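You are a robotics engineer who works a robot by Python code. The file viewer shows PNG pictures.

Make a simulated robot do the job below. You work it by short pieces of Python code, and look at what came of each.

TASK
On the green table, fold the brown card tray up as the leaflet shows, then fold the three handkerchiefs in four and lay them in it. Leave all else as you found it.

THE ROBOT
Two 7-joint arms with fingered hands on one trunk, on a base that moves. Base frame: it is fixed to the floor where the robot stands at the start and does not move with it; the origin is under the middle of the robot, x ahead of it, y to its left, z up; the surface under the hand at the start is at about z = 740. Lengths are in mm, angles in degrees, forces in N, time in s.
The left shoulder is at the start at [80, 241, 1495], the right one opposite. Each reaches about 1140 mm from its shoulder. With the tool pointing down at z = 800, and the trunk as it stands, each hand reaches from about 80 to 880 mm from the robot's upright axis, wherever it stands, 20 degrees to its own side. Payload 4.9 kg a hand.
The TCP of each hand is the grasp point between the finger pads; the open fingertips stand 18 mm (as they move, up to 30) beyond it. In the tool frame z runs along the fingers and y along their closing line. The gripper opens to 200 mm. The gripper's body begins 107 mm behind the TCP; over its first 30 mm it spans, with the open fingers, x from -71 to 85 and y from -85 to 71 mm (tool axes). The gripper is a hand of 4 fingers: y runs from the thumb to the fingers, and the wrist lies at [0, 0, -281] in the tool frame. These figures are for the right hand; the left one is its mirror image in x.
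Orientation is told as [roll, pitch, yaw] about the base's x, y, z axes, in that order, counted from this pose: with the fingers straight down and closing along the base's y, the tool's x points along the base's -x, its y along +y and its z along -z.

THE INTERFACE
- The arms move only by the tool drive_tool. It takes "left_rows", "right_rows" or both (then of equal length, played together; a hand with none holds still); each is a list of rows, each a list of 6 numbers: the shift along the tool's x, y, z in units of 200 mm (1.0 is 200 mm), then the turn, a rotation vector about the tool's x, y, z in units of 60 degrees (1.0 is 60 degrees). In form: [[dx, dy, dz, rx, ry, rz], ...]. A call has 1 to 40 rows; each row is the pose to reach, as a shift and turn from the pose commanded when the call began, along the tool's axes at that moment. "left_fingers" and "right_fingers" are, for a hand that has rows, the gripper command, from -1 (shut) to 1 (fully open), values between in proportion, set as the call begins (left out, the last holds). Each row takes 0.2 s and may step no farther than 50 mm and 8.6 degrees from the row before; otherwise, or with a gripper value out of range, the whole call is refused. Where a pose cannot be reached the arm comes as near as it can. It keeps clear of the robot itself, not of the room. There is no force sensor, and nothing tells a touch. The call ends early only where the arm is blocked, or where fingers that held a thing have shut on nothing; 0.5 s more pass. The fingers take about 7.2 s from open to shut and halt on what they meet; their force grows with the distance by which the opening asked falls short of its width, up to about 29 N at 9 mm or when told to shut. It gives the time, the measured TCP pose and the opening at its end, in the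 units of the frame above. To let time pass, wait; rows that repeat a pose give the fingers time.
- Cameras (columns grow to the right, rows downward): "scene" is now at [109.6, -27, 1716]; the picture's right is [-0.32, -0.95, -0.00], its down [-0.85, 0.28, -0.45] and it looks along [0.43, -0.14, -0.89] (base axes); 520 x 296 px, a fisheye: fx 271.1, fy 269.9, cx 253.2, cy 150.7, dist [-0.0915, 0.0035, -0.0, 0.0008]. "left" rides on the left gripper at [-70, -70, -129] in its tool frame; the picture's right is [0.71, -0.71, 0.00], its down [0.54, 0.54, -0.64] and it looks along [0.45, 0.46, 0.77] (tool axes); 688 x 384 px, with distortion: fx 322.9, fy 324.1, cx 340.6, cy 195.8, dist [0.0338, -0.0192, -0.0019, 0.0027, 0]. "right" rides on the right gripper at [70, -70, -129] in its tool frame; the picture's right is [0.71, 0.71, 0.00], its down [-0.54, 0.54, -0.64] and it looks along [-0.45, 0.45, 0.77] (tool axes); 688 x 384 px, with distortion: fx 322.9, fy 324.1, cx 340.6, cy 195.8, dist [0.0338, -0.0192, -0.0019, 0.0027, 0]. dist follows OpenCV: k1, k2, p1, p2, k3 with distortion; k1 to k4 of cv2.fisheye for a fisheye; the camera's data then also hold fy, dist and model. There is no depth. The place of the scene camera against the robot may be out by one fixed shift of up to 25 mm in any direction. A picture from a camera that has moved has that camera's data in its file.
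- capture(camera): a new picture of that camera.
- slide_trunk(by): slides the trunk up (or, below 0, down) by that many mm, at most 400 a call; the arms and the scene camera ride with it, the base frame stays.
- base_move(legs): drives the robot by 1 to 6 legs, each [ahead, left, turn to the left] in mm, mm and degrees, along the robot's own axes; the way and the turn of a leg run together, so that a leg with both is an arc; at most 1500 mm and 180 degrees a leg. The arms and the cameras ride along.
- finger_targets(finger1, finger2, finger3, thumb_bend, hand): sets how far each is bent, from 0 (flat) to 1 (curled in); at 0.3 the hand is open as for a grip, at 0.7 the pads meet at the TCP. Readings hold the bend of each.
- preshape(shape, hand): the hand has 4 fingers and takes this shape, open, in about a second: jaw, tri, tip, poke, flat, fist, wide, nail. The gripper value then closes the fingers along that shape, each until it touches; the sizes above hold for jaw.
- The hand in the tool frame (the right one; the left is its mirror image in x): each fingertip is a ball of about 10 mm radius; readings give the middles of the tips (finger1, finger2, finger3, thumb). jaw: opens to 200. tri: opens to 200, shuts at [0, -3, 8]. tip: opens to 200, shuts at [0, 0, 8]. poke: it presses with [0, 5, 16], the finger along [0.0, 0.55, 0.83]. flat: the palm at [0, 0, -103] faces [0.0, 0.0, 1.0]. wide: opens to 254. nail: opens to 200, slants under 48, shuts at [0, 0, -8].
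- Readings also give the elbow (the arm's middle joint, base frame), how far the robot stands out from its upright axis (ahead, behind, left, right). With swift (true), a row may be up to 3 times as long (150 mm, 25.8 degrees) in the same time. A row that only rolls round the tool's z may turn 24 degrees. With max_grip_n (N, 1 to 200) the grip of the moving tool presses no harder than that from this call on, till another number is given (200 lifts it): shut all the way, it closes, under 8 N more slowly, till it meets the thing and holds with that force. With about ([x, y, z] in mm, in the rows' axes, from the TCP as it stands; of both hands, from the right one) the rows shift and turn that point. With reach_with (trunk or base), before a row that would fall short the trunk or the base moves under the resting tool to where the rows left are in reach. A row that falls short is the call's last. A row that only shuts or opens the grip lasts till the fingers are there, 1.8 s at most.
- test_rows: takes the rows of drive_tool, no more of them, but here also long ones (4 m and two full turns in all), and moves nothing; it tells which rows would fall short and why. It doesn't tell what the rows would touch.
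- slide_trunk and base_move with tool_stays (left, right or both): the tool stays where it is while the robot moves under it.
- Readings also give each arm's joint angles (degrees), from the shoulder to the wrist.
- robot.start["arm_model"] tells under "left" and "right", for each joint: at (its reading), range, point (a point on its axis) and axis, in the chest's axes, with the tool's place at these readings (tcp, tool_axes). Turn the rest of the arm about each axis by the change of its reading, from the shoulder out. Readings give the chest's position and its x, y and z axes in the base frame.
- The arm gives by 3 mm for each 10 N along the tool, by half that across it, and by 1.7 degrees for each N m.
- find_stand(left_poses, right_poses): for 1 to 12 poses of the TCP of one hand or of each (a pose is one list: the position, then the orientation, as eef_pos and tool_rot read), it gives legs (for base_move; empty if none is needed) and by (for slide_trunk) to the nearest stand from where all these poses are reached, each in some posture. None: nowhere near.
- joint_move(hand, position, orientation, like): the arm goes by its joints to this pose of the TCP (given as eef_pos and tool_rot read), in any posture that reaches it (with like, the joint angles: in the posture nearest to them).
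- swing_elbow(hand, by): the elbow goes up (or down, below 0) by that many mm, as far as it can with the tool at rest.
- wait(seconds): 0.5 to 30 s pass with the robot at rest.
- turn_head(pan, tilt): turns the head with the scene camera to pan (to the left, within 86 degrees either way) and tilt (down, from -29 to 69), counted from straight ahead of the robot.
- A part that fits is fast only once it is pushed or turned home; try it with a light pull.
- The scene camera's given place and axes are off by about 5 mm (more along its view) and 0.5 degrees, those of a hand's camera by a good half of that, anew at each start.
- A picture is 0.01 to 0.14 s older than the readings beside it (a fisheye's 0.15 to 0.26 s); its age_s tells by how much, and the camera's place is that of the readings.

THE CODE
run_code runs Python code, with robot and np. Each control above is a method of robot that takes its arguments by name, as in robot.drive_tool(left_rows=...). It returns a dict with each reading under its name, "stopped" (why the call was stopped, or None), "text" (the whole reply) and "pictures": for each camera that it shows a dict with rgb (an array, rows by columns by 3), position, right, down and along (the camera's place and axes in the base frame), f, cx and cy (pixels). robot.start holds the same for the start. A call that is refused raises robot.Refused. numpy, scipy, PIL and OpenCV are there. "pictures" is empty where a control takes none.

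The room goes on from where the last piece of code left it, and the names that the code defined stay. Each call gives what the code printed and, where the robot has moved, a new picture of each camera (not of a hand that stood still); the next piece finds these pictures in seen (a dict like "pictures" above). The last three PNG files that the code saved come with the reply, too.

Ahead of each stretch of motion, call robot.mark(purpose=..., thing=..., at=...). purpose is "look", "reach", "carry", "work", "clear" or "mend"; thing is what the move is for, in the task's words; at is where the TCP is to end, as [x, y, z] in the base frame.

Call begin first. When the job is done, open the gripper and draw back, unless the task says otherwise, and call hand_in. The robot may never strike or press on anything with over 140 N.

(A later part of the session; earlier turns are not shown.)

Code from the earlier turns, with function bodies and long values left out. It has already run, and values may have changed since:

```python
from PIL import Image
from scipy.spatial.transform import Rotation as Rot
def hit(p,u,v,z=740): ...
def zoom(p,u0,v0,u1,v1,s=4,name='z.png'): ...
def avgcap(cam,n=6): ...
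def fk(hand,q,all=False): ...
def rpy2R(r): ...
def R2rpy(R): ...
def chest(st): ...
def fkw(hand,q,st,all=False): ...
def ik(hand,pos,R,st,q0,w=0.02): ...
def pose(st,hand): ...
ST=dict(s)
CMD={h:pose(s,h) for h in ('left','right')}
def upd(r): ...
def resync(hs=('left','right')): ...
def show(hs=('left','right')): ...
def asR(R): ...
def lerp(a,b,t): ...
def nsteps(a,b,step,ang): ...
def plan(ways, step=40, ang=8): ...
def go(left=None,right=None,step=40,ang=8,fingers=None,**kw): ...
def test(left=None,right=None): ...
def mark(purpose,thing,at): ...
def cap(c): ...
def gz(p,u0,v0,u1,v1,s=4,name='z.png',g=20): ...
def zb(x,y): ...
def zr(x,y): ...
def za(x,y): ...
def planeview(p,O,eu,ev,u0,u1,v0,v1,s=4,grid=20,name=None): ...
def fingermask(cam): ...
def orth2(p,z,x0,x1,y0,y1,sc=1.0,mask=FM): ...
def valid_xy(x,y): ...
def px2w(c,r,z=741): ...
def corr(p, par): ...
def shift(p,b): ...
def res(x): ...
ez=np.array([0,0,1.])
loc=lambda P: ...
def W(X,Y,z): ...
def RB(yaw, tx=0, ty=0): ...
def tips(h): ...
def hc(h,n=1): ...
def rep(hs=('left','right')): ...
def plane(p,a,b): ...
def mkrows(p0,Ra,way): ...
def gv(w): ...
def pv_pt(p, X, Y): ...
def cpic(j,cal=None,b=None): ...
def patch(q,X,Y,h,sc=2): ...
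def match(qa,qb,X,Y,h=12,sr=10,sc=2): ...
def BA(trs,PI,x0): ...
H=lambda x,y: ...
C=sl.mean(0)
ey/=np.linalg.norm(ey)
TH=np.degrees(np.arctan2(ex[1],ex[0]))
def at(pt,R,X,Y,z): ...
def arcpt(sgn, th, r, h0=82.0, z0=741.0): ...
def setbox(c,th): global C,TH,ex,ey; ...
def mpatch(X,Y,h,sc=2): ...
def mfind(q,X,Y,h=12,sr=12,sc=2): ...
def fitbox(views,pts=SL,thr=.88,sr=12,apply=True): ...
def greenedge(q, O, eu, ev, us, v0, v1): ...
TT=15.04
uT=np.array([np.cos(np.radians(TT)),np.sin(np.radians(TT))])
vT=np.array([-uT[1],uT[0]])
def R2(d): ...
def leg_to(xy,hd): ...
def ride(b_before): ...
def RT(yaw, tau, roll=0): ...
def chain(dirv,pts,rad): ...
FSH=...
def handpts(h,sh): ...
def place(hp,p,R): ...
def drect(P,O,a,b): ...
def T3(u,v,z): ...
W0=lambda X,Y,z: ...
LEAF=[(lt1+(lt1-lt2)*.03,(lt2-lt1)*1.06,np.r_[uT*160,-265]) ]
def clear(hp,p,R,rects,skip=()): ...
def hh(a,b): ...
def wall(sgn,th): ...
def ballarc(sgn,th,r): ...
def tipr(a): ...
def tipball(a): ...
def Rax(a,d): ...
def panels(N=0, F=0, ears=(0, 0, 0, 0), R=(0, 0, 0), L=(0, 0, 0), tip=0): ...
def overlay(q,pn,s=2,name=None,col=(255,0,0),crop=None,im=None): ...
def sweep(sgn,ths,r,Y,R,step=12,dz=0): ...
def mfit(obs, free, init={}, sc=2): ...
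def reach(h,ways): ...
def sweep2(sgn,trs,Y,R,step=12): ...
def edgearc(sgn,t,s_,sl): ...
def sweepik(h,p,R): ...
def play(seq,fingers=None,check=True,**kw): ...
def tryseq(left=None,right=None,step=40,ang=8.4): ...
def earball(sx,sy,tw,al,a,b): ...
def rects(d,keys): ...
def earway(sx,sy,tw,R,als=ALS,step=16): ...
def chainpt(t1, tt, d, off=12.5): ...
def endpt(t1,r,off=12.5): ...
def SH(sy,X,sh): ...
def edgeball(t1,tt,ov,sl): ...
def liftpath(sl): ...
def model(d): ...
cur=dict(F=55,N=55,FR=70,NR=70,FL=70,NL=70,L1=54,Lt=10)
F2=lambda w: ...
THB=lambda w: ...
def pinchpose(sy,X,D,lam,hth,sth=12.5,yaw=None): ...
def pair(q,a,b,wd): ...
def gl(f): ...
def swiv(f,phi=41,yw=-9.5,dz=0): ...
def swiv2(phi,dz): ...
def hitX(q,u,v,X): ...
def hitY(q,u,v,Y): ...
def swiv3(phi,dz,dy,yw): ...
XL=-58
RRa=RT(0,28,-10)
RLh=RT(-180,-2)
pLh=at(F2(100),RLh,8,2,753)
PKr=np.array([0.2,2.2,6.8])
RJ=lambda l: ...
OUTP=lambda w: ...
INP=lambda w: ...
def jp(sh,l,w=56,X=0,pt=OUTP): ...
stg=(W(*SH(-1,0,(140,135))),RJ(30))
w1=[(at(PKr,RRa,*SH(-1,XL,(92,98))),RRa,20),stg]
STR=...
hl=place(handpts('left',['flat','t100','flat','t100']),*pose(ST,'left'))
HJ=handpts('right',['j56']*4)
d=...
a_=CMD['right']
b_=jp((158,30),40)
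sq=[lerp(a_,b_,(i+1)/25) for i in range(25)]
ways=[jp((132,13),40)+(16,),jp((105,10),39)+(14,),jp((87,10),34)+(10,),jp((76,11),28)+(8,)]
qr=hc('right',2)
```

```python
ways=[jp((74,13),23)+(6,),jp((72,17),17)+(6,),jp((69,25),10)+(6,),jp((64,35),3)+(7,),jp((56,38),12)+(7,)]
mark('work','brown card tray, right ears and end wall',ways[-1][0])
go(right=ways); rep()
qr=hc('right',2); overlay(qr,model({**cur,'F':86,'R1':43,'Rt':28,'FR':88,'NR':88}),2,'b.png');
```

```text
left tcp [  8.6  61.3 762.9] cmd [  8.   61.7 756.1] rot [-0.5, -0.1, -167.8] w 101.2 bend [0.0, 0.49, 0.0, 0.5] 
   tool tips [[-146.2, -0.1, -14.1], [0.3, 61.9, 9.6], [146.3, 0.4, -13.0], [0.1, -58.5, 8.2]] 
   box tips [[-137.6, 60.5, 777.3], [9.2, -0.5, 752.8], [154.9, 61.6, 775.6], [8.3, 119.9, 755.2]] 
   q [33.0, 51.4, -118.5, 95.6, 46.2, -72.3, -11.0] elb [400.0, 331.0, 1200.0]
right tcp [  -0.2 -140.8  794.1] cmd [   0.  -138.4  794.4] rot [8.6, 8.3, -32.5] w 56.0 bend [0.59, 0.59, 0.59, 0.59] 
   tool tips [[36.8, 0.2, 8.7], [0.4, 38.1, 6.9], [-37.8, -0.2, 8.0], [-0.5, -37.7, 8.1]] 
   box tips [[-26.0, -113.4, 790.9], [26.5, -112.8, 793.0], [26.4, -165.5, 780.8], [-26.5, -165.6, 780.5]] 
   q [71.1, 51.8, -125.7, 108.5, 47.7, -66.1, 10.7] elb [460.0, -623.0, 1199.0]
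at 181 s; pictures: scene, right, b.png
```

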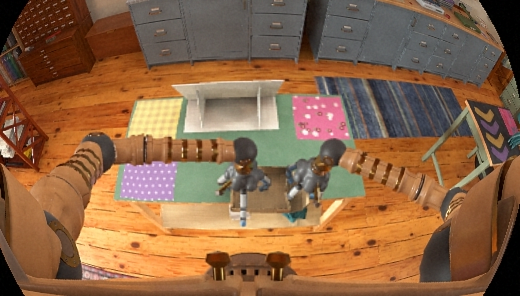

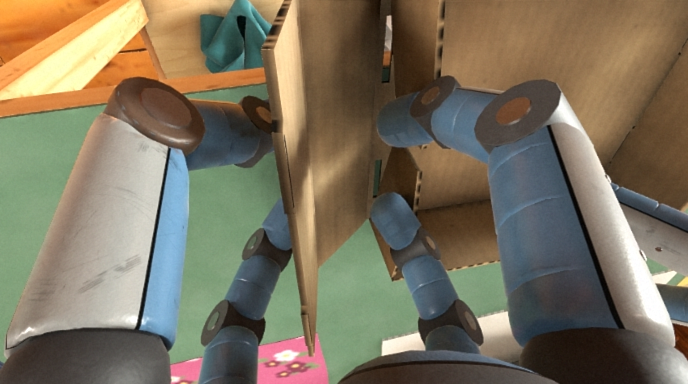

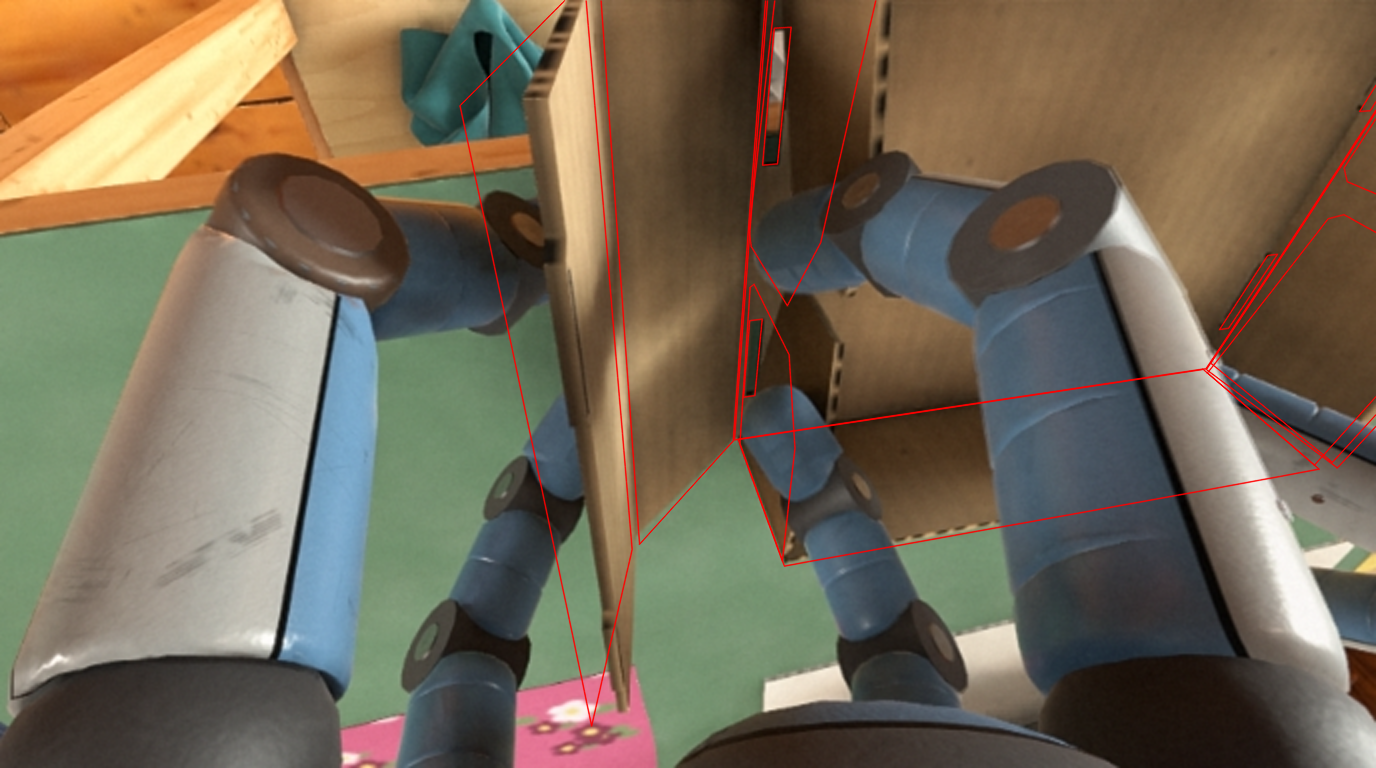

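```python
ways=[jp((45,39),28)+(8,),jp((31,45),30)+(10,),jp((20,48),27)+(10,),jp((12.5,50),25)+(8,)]
mark('work','brown card tray, right end wall',ways[-1][0])
go(right=ways)
qr=hc('right',1); overlay(qr,model({**cur,'F':86,'R1':90,'Rt':18,'FR':90,'NR':90}),2,'a.png'); print(tips('right'))
ways=[jp((55,64),27)+(25,),jp((105,108),28)+(30,),jp((150,104),28)+(30,),jp((114,82),28,pt=INP)+(25,)]
mark('reach','brown card tray, right inner wall',ways[-1][0])
go(right=ways); rep(['right'])
qr=hc('right',2); overlay(qr,model({**cur,'F':86,'R1':42,'Rt':22,'FR':82,'NR':82}),2,'b.png');
```

```text
[[ -26.3  -72.4  814.4]
 [  27.4  -71.   815.6]
 [  26.5 -120.8  792.6]
 [ -26.3 -120.2  792.1]]
right tcp [  -0.  -248.8  819. ] cmd [  -0.  -248.5  819.4] rot [20.7, 19.4, -29.8] w 56.9 bend [0.59, 0.59, 0.59, 0.59] 
   tool tips [[37.0, -0.5, 8.3], [0.4, 38.9, 7.9], [-38.1, 0.5, 7.8], [0.6, -37.5, 8.4]] 
   box tips [[-26.4, -222.0, 823.8], [27.3, -220.7, 825.1], [27.2, -268.7, 799.6], [-27.0, -267.7, 799.3]] 
   q [86.4, 59.7, -126.1, 104.1, 76.1, -53.4, -20.9] elb [393.0, -704.0, 1247.0]
at 187 s; pictures: scene, right, a.png, b.png
```

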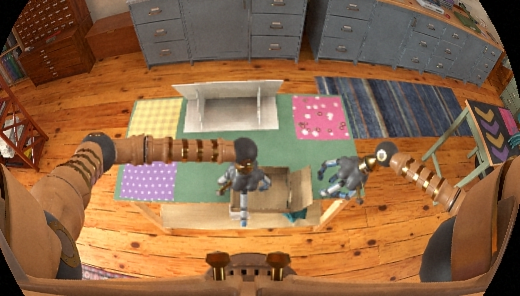

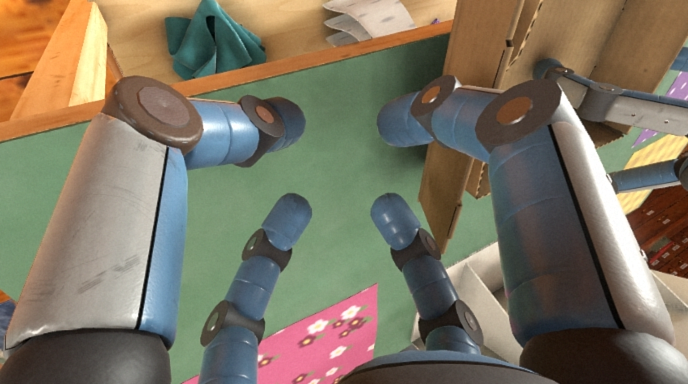

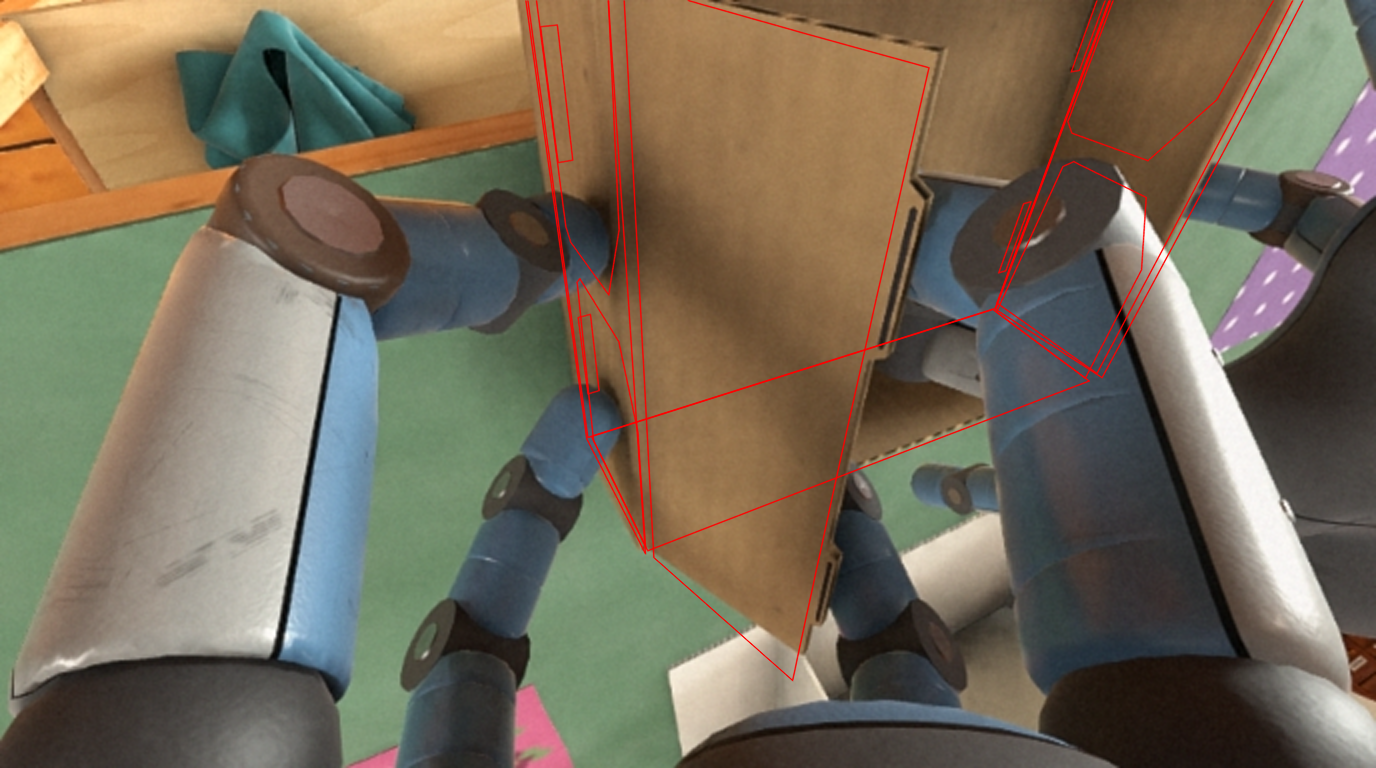

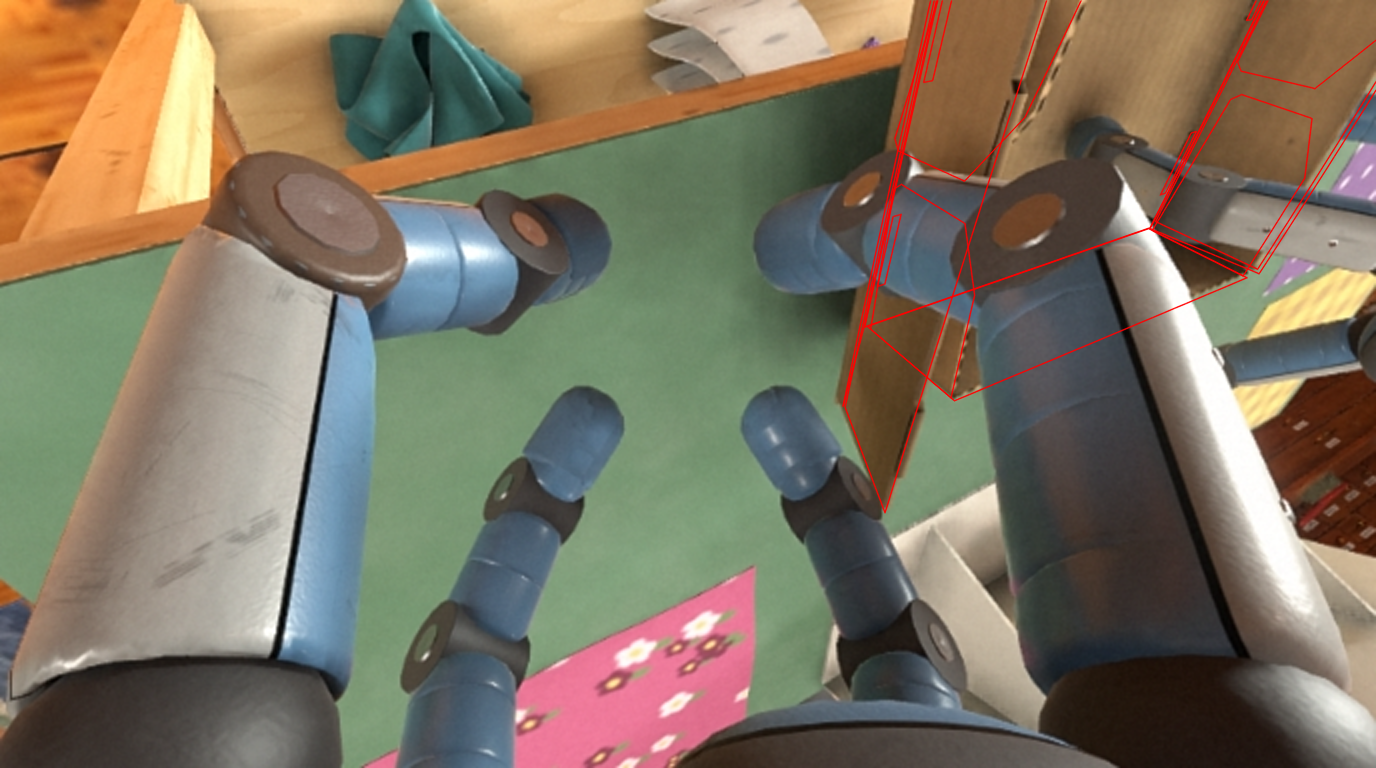

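```python
RO=[((82,75),28),((55,82),30),((30,86),32),((0,87),34),((-20,84),35),((-31.7,79),35)]
DN=[((12.5,41),26),((12.5,35),15),((12.5,29),6)]
print([hh(place(HJ,*jp(*x)),hl)[0] for x in DN+[((12.5,22),0)]], reach('right',[jp(*x,pt=INP) for x in RO]+[jp(*x) for x in DN+[((12.5,22),0)]]))
ways=[jp(*x,pt=INP)+(15,) for x in RO]
mark('work','brown card tray, right inner wall',ways[-1][0])
go(right=ways); rep()
qr=hc('right',2); overlay(qr,model({**cur,'F':86,'R1':90,'Rt':85,'FR':90,'NR':90}),2,'b.png');
```

```text
[np.float64(35.3), np.float64(33.9), np.float64(27.4), np.float64(19.5)] every row is in reach
left tcp [  8.7  59.6 761.5] cmd [  8.   61.7 756.1] rot [-0.6, -0.1, -167.7] w 101.3 bend [0.0, 0.5, 0.0, 0.5] 
   tool tips [[-146.2, -0.1, -14.1], [-0.1, 58.8, 6.9], [146.3, 0.4, -13.0], [0.0, -60.9, 8.0]] 
   box tips [[-137.4, 58.6, 775.9], [9.0, 0.9, 754.0], [155.1, 60.1, 774.2], [8.3, 120.6, 754.1]] 
   q [32.7, 51.3, -118.4, 95.4, 46.0, -72.4, -10.7] elb [401.0, 330.0, 1199.0]
right tcp [   0.6 -102.1  814. ] cmd [   0.  -101.9  813.1] rot [26.5, 24.2, -27.4] w 57.1 bend [0.58, 0.59, 0.59, 0.59] 
   tool tips [[38.5, 0.9, 7.7], [0.1, 36.3, 7.6], [-38.1, 0.5, 7.8], [0.6, -37.5, 8.4]] 
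   box tips [[-25.9, -74.9, 823.9], [26.3, -76.7, 822.6], [27.9, -119.3, 792.2], [-26.4, -118.5, 792.1]] 
   q [79.8, 50.6, -126.1, 104.5, 71.1, -50.5, -12.8] elb [415.0, -645.0, 1191.0]
at 190 s; pictures: scene, right, b.png
```

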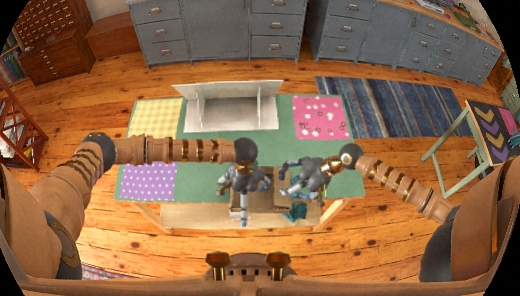

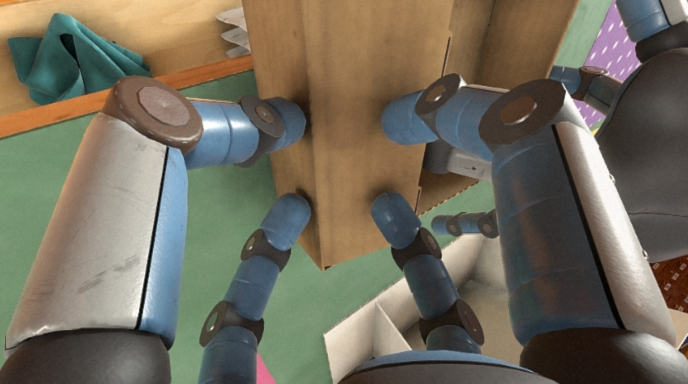

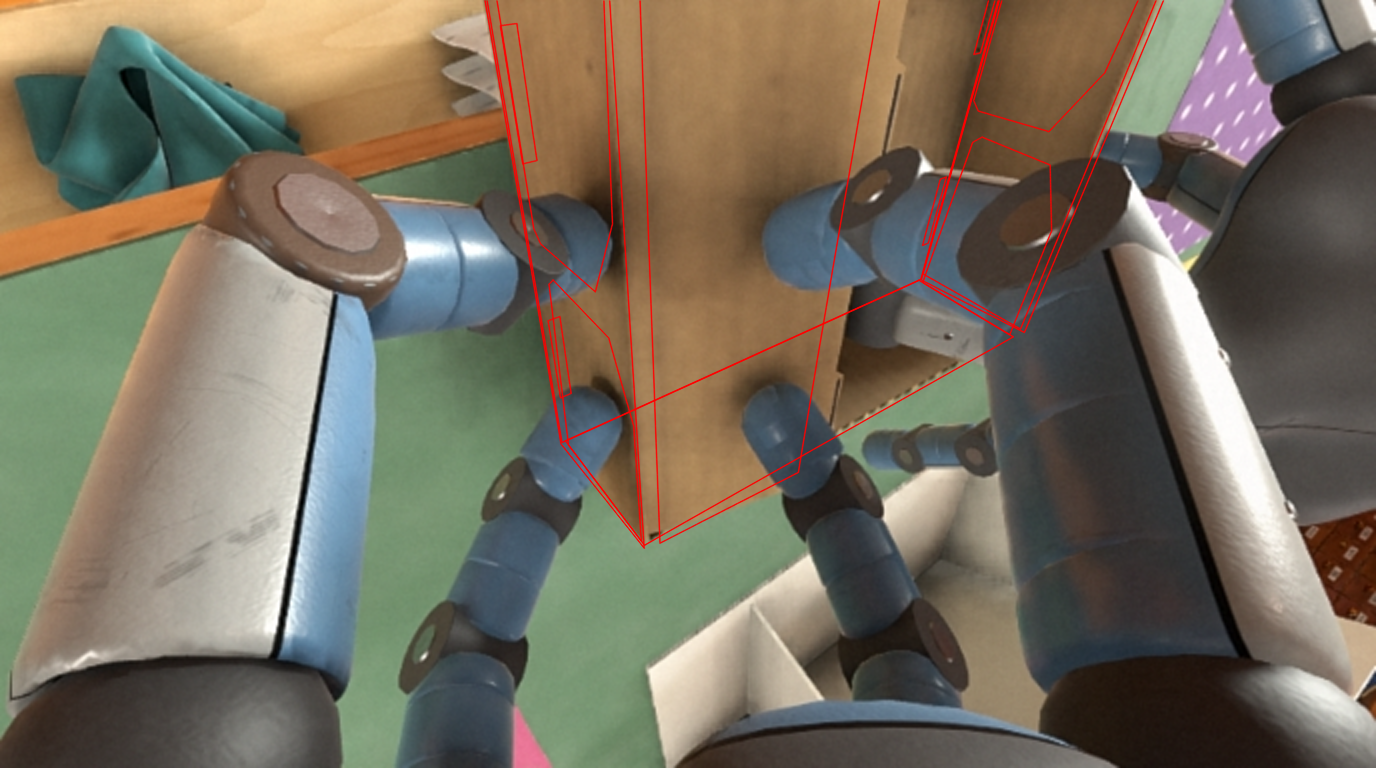

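```python
ways=[jp(*x)+(9,) for x in DN+[((12.5,21),0)]]
mark('work','brown card tray, right inner wall',W(0,-104.5,772))
n=len(plan({'right':ways},40,8)['right'])
go(right=ways,left=[(pLh-[0,0,z_],RLh) for z_ in(8,9,10,11)])
print(tips('right'))
sq=[(W(0,y,z),RJ(0)) for y,z in zip(np.linspace(-92.5,-104.5,8),np.linspace(772,773,8))]+[(W(0,-106,774),RJ(0)),(W(0,-108,775),RJ(0))]
r=play({'right':sq},{'right':-1},max_grip_n=200); print(r['text'][:40],r['text'][-100:]); rep()
qr=hc('right',2); overlay(qr,model({**cur,'F':86,'R1':90,'Rt':180,'FR':90,'NR':90}),2,'b.png'); ql=hc('left',3); gz(ql,100,220,300,384,5,'c.png')
```

```text
[[ -26.9  -63.7  764.8]
 [  26.8  -63.5  765.2]
 [  27.2 -117.4  765.3]
 [ -26.9 -116.4  763.8]]
time: 194.5
left_eef_pos: [580.9, -8.9,  731, 0.2305, -0.0029], [-0.2305, 0.9731, 0.0004], [0.0029, 0.0002, 1.0]]
head pan, tilt: [0.0, 59.9]
left tcp [  8.6  59.8 761.2] cmd [  8.   61.7 752.1] rot [0.3, -0.1, -167.9] w 99.7 bend [0.0, 0.49, 0.0, 0.51] 
   tool tips [[-146.2, -0.1, -14.1], [0.4, 60.8, 7.8], [146.3, 0.4, -13.0], [0.2, -57.7, 7.9]] 
   box tips [[-137.6, 59.4, 775.6], [9.2, -1.1, 753.7], [154.9, 60.0, 773.9], [8.5, 117.4, 753.0]] 
   q [33.4, 51.3, -118.6, 95.7, 46.0, -71.6, -11.3] elb [398.0, 333.0, 1199.0]
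right tcp [   0.3 -106.8  772.7] cmd [  -0. -108.  775.] rot [0.2, 0.2, -33.4] w 40.7 bend [0.71, 0.71, 0.71, 0.63] 
   tool tips [[14.3, 1.1, -0.3], [2.7, 14.2, 0.0], [-14.8, -3.0, 0.1], [-0.8, -17.1, 0.9]] 
   box tips [[-9.0, -95.8, 773.1], [8.4, -94.9, 772.8], [8.5, -119.4, 772.5], [-11.3, -119.4, 771.7]] 
   q [59.3, 47.3, -122.9, 104.8, 39.1, -77.3, 21.3] elb [495.0, -557.0, 1174.0]
at 194 s; pictures: scene, right, b.png, c.png
```

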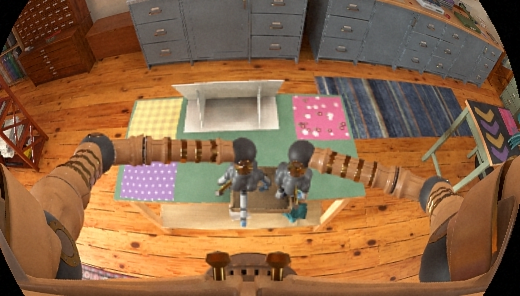

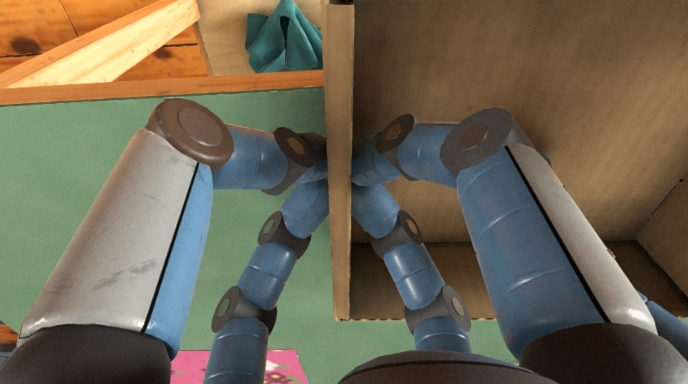

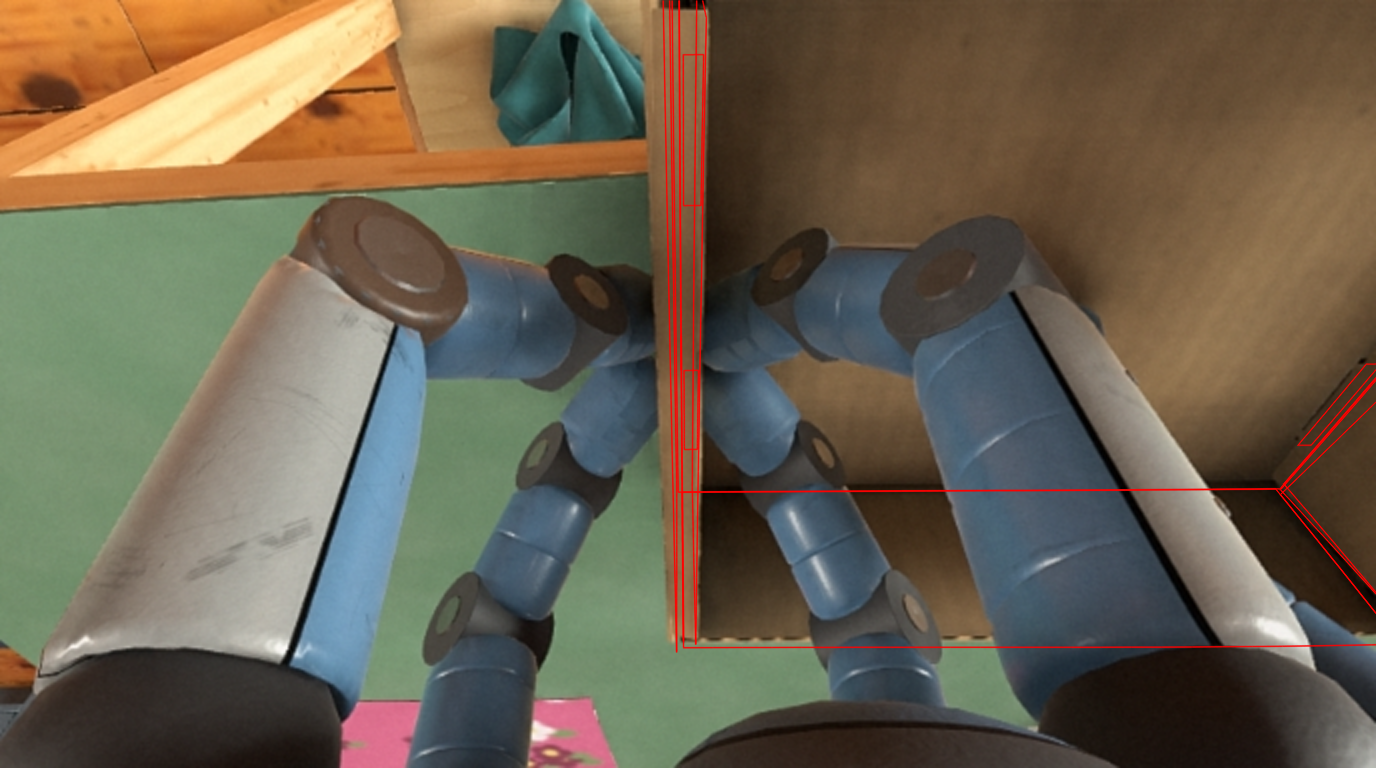

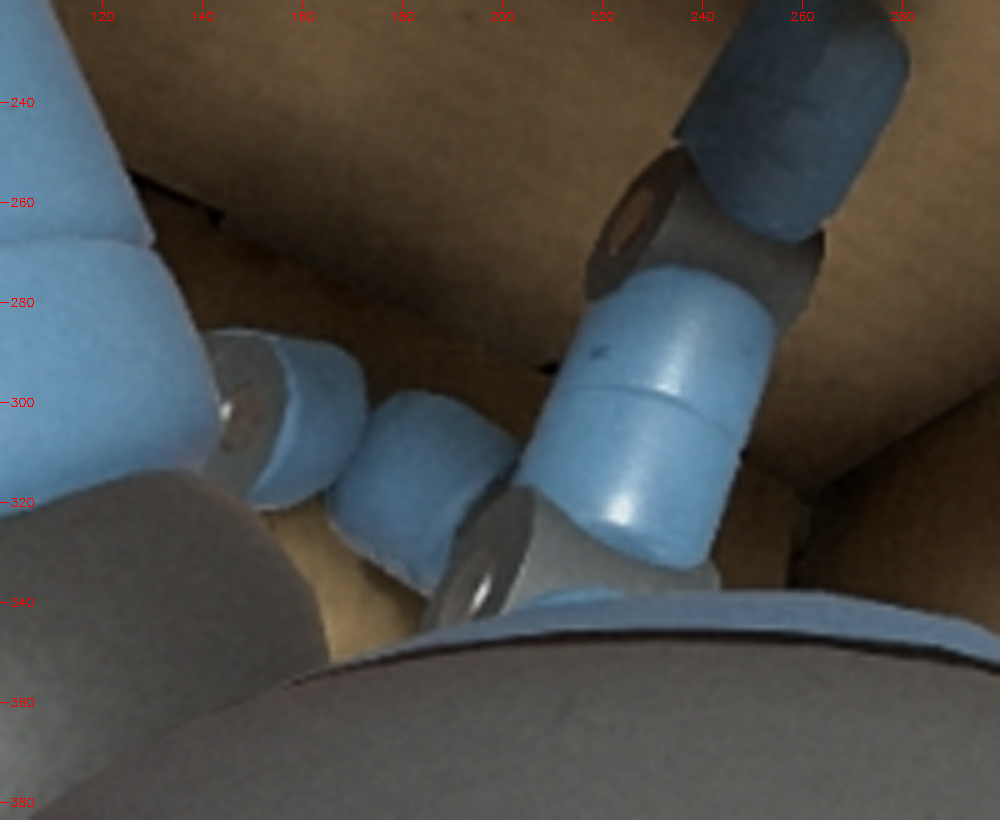

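```python
ql_a=hc('left',6)
mark('work','brown card tray, right inner wall',W(0,-108,762))
r=play({'right':[(W(0,y,z),RJ(0)) for y,z in((-109,770),(-109,765),(-109,761))]}); print(r['text'][:40],r['text'][-100:]); rep(['right'])
ql_b=hc('left',6); qr=hc('right',3); gz(qr,300,0,380,60,10,'a.png'); gz(qr,300,280,380,340,10,'b.png')
o=np.vstack([zoom(q_,110,240,270,320,7,None) for q_ in(ql_a,ql_b)]); Image.fromarray(np.clip(o.astype(float)*2.5,0,255).astype(np.uint8)).save('c.png')
```

```text
time: 195.6
left_eef_pos: [580.6, -9.5,  .973, 0.2306, -0.0013], [-0.2306, 0.973, 0.0001], [0.0013, 0.0002, 1.0]]
head pan, tilt: [0.0, 59.9]
right tcp [   0.9 -107.6  769. ] cmd [  -0. -109.  761.] rot [0.4, 0.1, -33.3] w 41.2 bend [0.71, 0.72, 0.72, 0.63] 
   tool tips [[14.5, 2.1, -1.0], [4.3, 12.9, -1.5], [-13.1, -3.8, -1.9], [0.2, -16.2, 0.2]] 
   box tips [[-7.8, -95.9, 770.0], [7.0, -95.5, 770.6], [7.4, -119.6, 770.9], [-10.7, -118.9, 768.7]] 
   q [59.3, 47.2, -123.0, 104.0, 39.0, -76.7, 20.8] elb [495.0, -557.0, 1174.0]
at 196 s; pictures: scene, right, a.png, b.png, c.png
```

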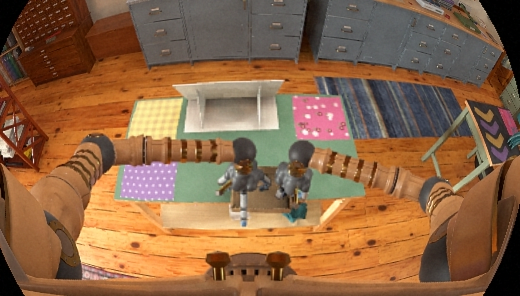

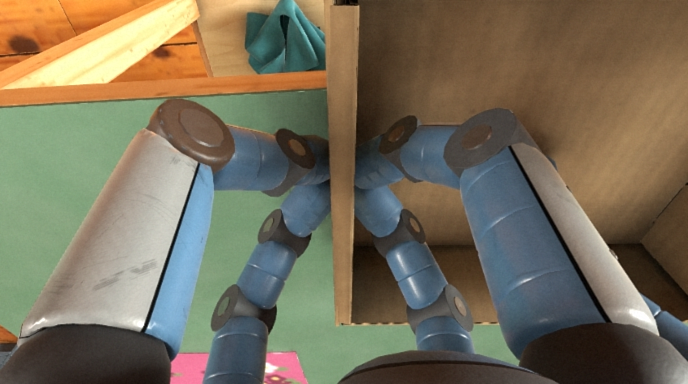

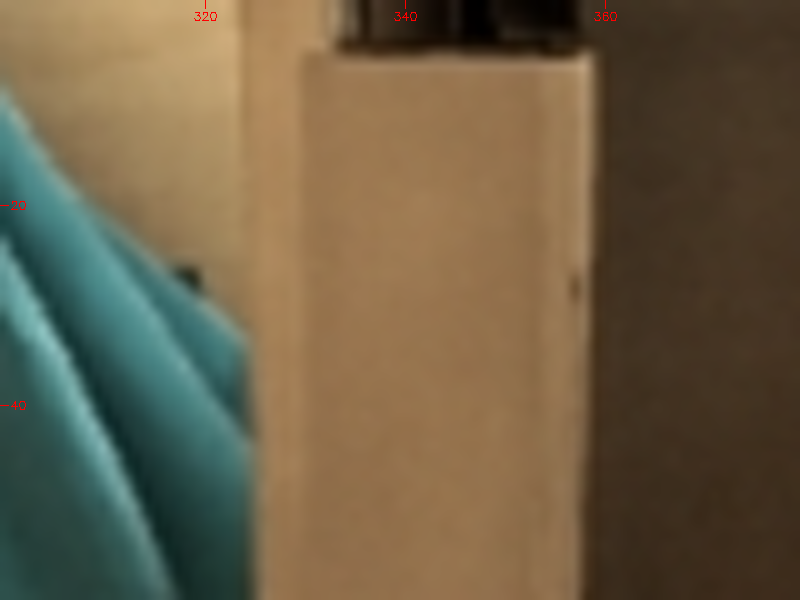

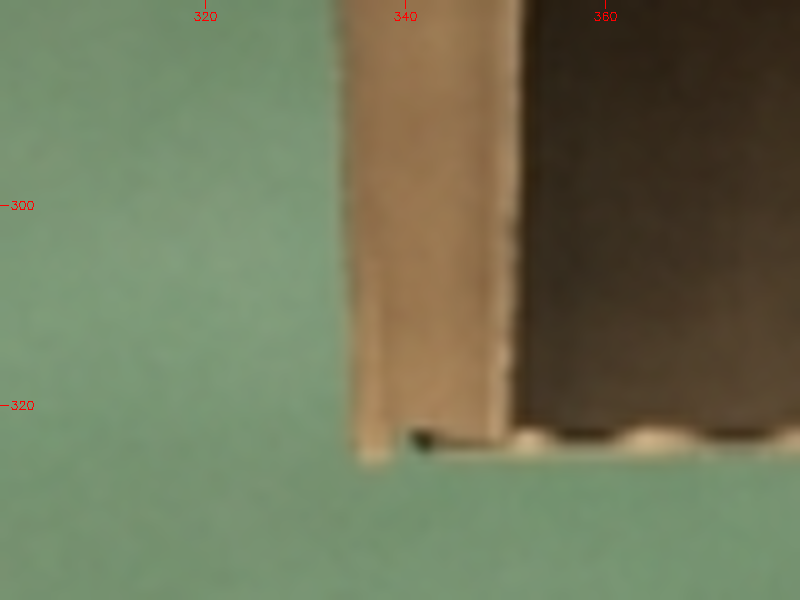

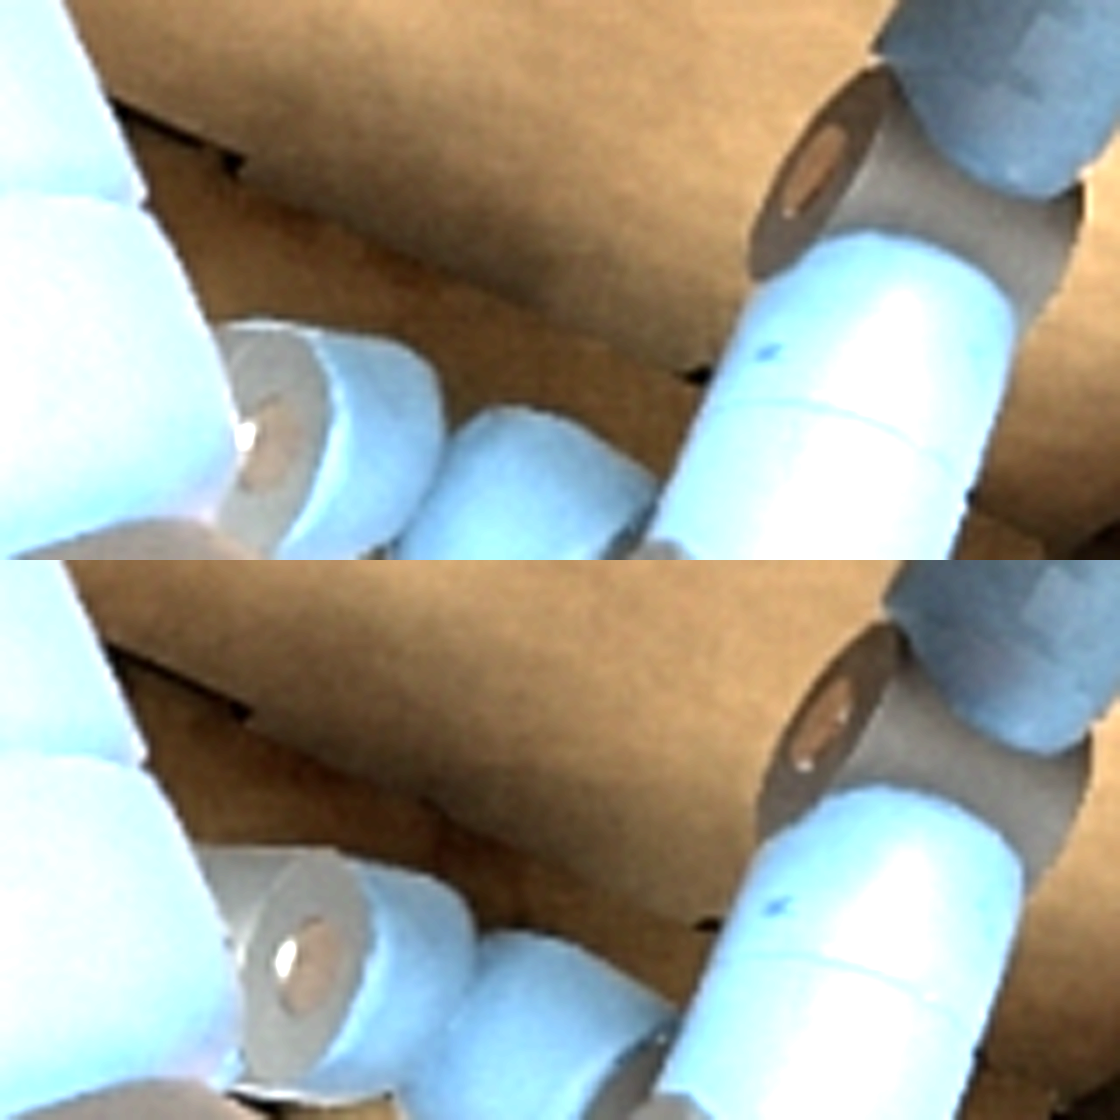

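```python
u3=np.r_[uT,0]; v3=np.r_[vT,0]
tl=lambda P: np.array([P@u3,P@v3,P[2]]).round(1)
print('tray',tl(C),'robot',tl(np.r_[ST['robot x, y, heading'][:2],0]))
def RTb(yaw,lu=0,lv=0):
    # tool down, yaw against the table; wrist leaned toward +u by lu and toward +v by lv
    return Rot.from_rotvec(v3*np.radians(lu)).as_matrix()@Rot.from_rotvec(-u3*np.radians(lv)).as_matrix()@rpy2R([0,0,TT+yaw])
Cold=C-2.5*ey; THold=TH
vC=tl(Cold)[1]
mark('clear','brown card tray',W(8,63,860))
go(left=[(pLh+[0,0,3],RLh,10),(W(8,64,800),RLh,25),(W(8,64,850),RLh,35)],right=[(W(0.5,-107.5,768),RJ(0)),(W(0.5,-107.5,771),RJ(0)),(W(0.5,-107.5,771.5),RJ(0))])
# tray to its place, square with the table
gr=CMD['right'][0]-Cold; dR=Rax(ez,TT-TH); Cn=T3(650,vC,743)
pr=Cn+dR@gr; Rr_=dR@CMD['right'][1]
mark('carry','brown card tray',pr)
go(right=[(pr,Rr_,18)],left=[(T3(620,-55,900),RTb(-180))])
setbox(Cn,TT)
mark('clear','brown card tray',pr+[0,0,100])
play({'right':[(pr,Rr_)]*3},{'right':gv(56)})
rep()
cur.update(N=88,F=87,R1=90,Rt=180,NR=90,FR=90)
qr=hc('right',3); overlay(qr,model(cur),2,'b.png'); ql=hc('left',3); overlay(ql,model(cur),2,'a.png');
```

```text
tray [ 546.9 -218.6  743. ] robot [  79.5 -162.6    0. ]
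left tcp [-30.8 166.8 900.8] cmd [-30.  166.1 900. ] rot [-0.1, -0.3, -164.9] w 99.9 bend [0.0, 0.5, 0.0, 0.5] 
   tool tips [[-146.2, -0.1, -14.1], [0.6, 60.4, 8.0], [146.3, 0.4, -13.0], [-0.3, -59.1, 8.4]] 
   box tips [[-176.9, 166.7, 915.7], [-30.2, 106.4, 892.7], [115.6, 166.5, 913.0], [-31.2, 225.9, 892.5]] 
   q [46.3, 63.8, -113.5, 110.1, 56.8, -79.5, -15.8] elb [373.0, 434.0, 1282.0]
right tcp [   0.9 -104.2  770.7] cmd [   0.5 -105.   771.5] rot [0.1, 0.2, -30.1] w 55.4 bend [0.59, 0.59, 0.59, 0.59] 
   tool tips [[36.9, 0.5, 7.5], [0.5, 37.0, 8.9], [-36.3, -0.2, 7.8], [-0.4, -38.4, 8.7]] 
   box tips [[-24.8, -77.7, 763.3], [26.7, -77.8, 761.9], [26.3, -130.1, 762.8], [-26.1, -131.6, 761.9]] 
   q [46.8, 48.7, -110.0, 89.7, 47.0, -74.6, 9.9] elb [546.0, -503.9, 1189.0]
at 201 s; pictures: scene, right, left, b.png, a.png
```

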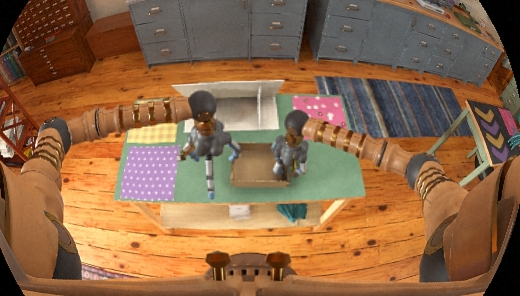

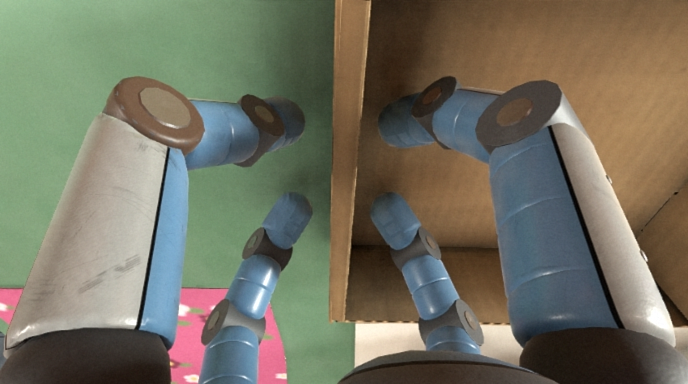

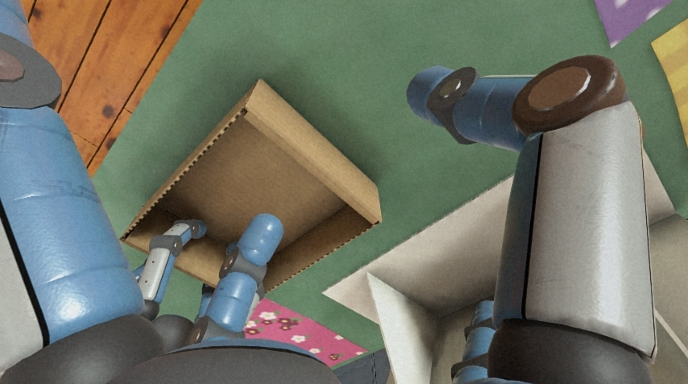

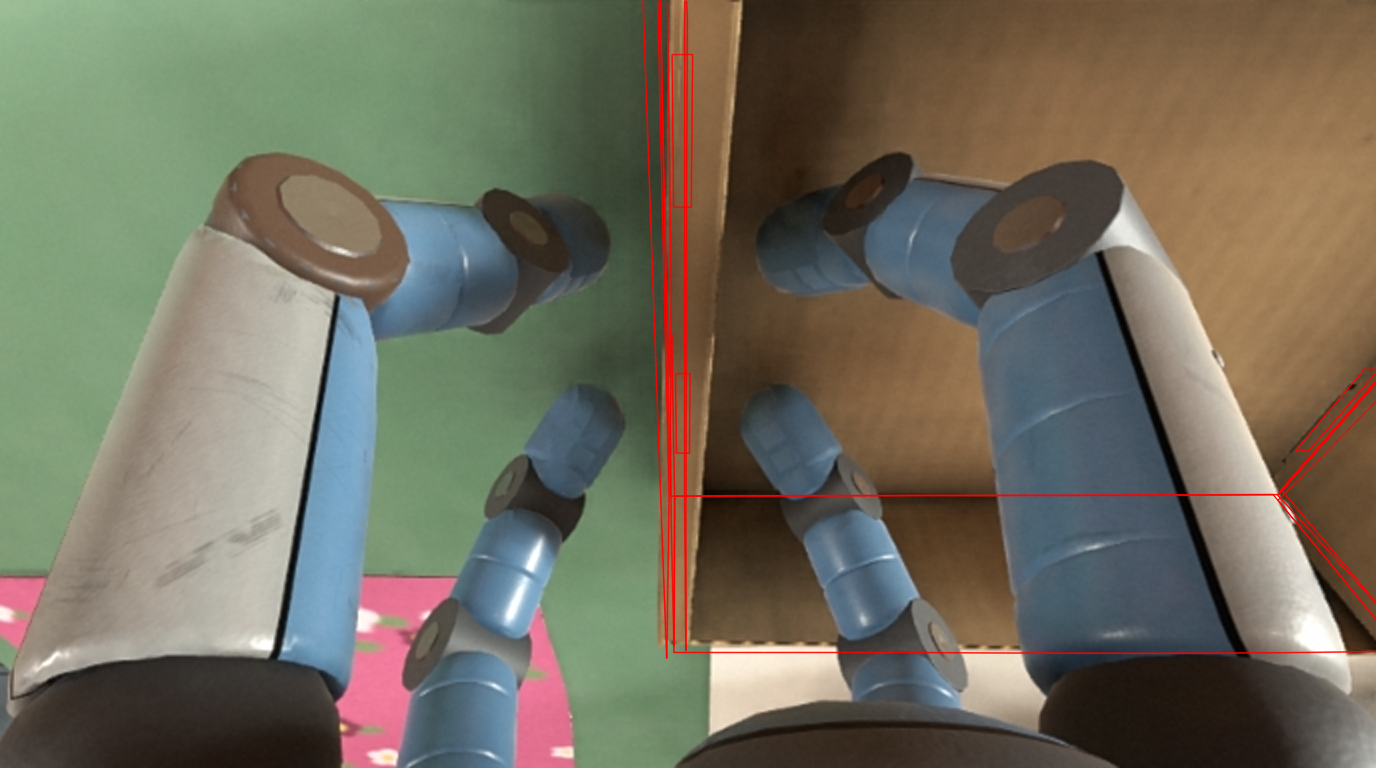

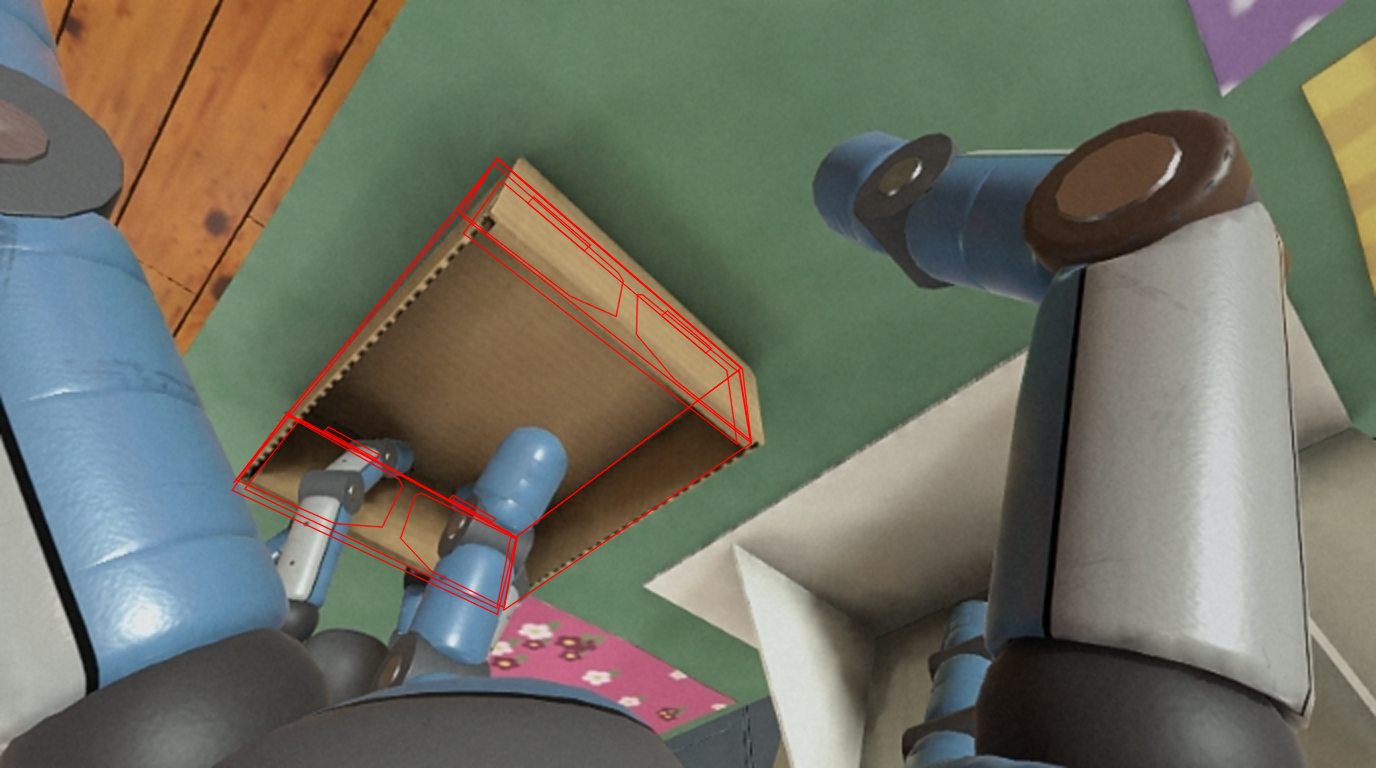

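```python
qs=avgcap('scene',6)
print('left cam: purple far-right',tl(hit(ql,1224/2,95/2,741.5)),'yellow near-right',tl(hit(ql,1303/2,85/2,741.5)))
gz(qs,100,85,200,215,7,'a.png')
FSH['t44']=[(55,-110),(63,-50),(39,-17),(32,8)]
HT={h:handpts(h,['flat','t44','flat','t44']) for h in('left','right')}
HTo={h:handpts(h,['flat','open','flat','open']) for h in('left','right')}
FSH['crept']=[(55,-110),(97,-58),(113,-18),(115,6.5)]
HTc={h:handpts(h,['crept','shut','crept','shut']) for h in('left','right')}
for dy in(10,12,15,-12):
    a=lambda H_,sp:hh(place(H_['left'],T3(646,250+sp/2,760),RTb(90+dy)),place(H_['right'],T3(646,250-sp/2,760),RTb(90+dy)))
    print(dy,a(HT,200),a(HTo,200),a(HTc,198),a(HT,190))
print(LEAF)
```

```text
left cam: purple far-right [768.6 121.4 741.5] yellow near-right [787.5 145.8 741.5]
10 (np.float64(8.6), np.str_('f3'), np.str_('f3')) (np.float64(8.6), np.str_('f3'), np.str_('f3')) (np.float64(7.4), np.str_('f3'), np.str_('f3')) (np.float64(5.4), np.str_('f3'), np.str_('f3'))
12 (np.float64(14.9), np.str_('f3'), np.str_('f3')) (np.float64(14.9), np.str_('f3'), np.str_('f3')) (np.float64(14.2), np.str_('f3'), np.str_('f3')) (np.float64(11.9), np.str_('f3'), np.str_('f3'))
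15 (np.float64(24.6), np.str_('f3'), np.str_('f3')) (np.float64(24.6), np.str_('f3'), np.str_('f3')) (np.float64(24.3), np.str_('f3'), np.str_('f3')) (np.float64(17.0), np.str_('f3'), np.str_('th'))
-12 (np.float64(14.9), np.str_('f3'), np.str_('f3')) (np.float64(14.9), np.str_('f3'), np.str_('f3')) (np.float64(14.2), np.str_('f3'), np.str_('f3')) (np.float64(11.9), np.str_('f3'), np.str_('f3'))
[(array([ 928.8546691 ,  -77.38110717, 1005.        ]), array([-114.30053364,  402.80332202,    0.        ]), array([ 154.51918418,   41.51893207, -265.        ]))]
at 201 s; pictures: a.png
```

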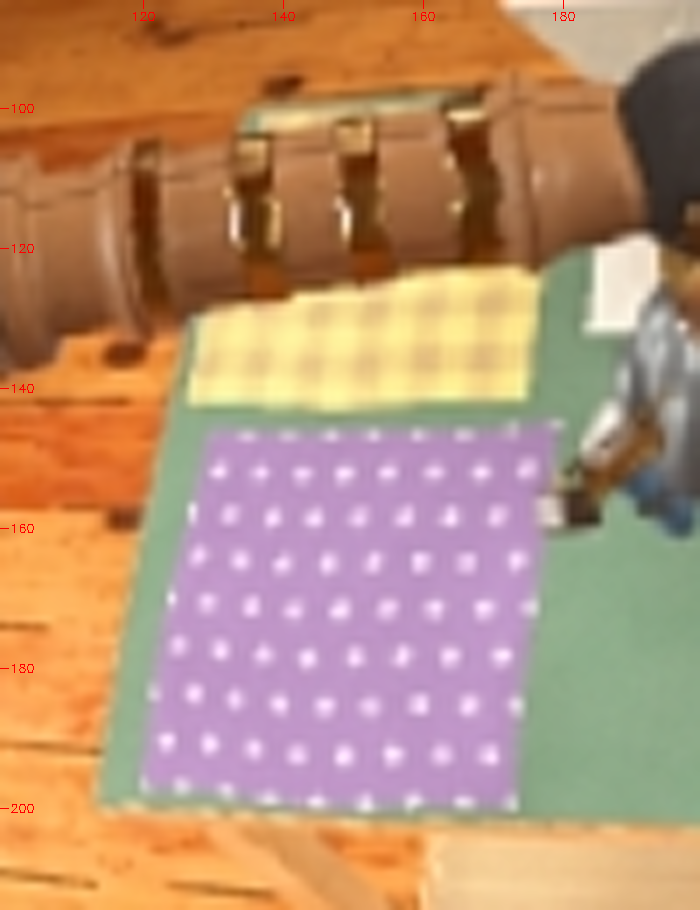

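```python
RP=RTb(102)
pr0,Rr0=CMD['right']; pl0,Rl0=CMD['left']
prE=T3(630,-292,890); plE=T3(630,-60,890)
yr=[-45,-45,-45,-24,-3,18,39,60,81,102]; yl=np.linspace(-180,-258,10)
zr=[800,835,865]+list(np.linspace(872,890,7))
sR=[(np.r_[(pr0+(prE-pr0)*max(0,(i-2)/7))[:2],zr[i]],RTb(yr[i])) for i in range(10)]
sL=[(pl0+(plE-pl0)*(i+1)/10,RTb(yl[i])) for i in range(10)]
print([hh(place(HJ,*a),place(HT['left'],*b))[0] for a,b in zip(sR,sL)], hh(place(HTo['right'],*sR[-1]),place(HT['left'],*sL[-1])))
mark('reach','purple handkerchief',prE)
play({'right':sR,'left':sL},{'left':gv(44)})
qr=hc('right',4); ql=hc('left',4)
upd(robot.preshape(shape='tip',hand='right')); rep()
overlay(qr,model(cur),2,'b.png'); overlay(ql,model(cur),2,'a.png');
```

```text
[np.float64(133.1), np.float64(133.6), np.float64(137.6), np.float64(134.3), np.float64(121.2), np.float64(113.2), np.float64(74.3), np.float64(47.6), np.float64(35.9), np.float64(35.7)] (np.float64(23.5), np.str_('f3'), np.str_('f3'))
Traceback (most recent call last):
  File "code118", line 10, in <module>
    play({'right':sR,'left':sL},{'left':gv(44)})
    ~~~~^^^^^^^^^^^^^^^^^^^^^^^^^^^^^^^^^^^^^^^^
  File "code47", line 11, in play
    r=upd(robot.drive_tool(**a,**kw)); LOG.append(r['text'])
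          ~~~~~~~~~~~~~~~~^^^^^^^^^^
Refused: row 4 steps farther than a row can; nothing moved
at 201 s; pictures: scene
```

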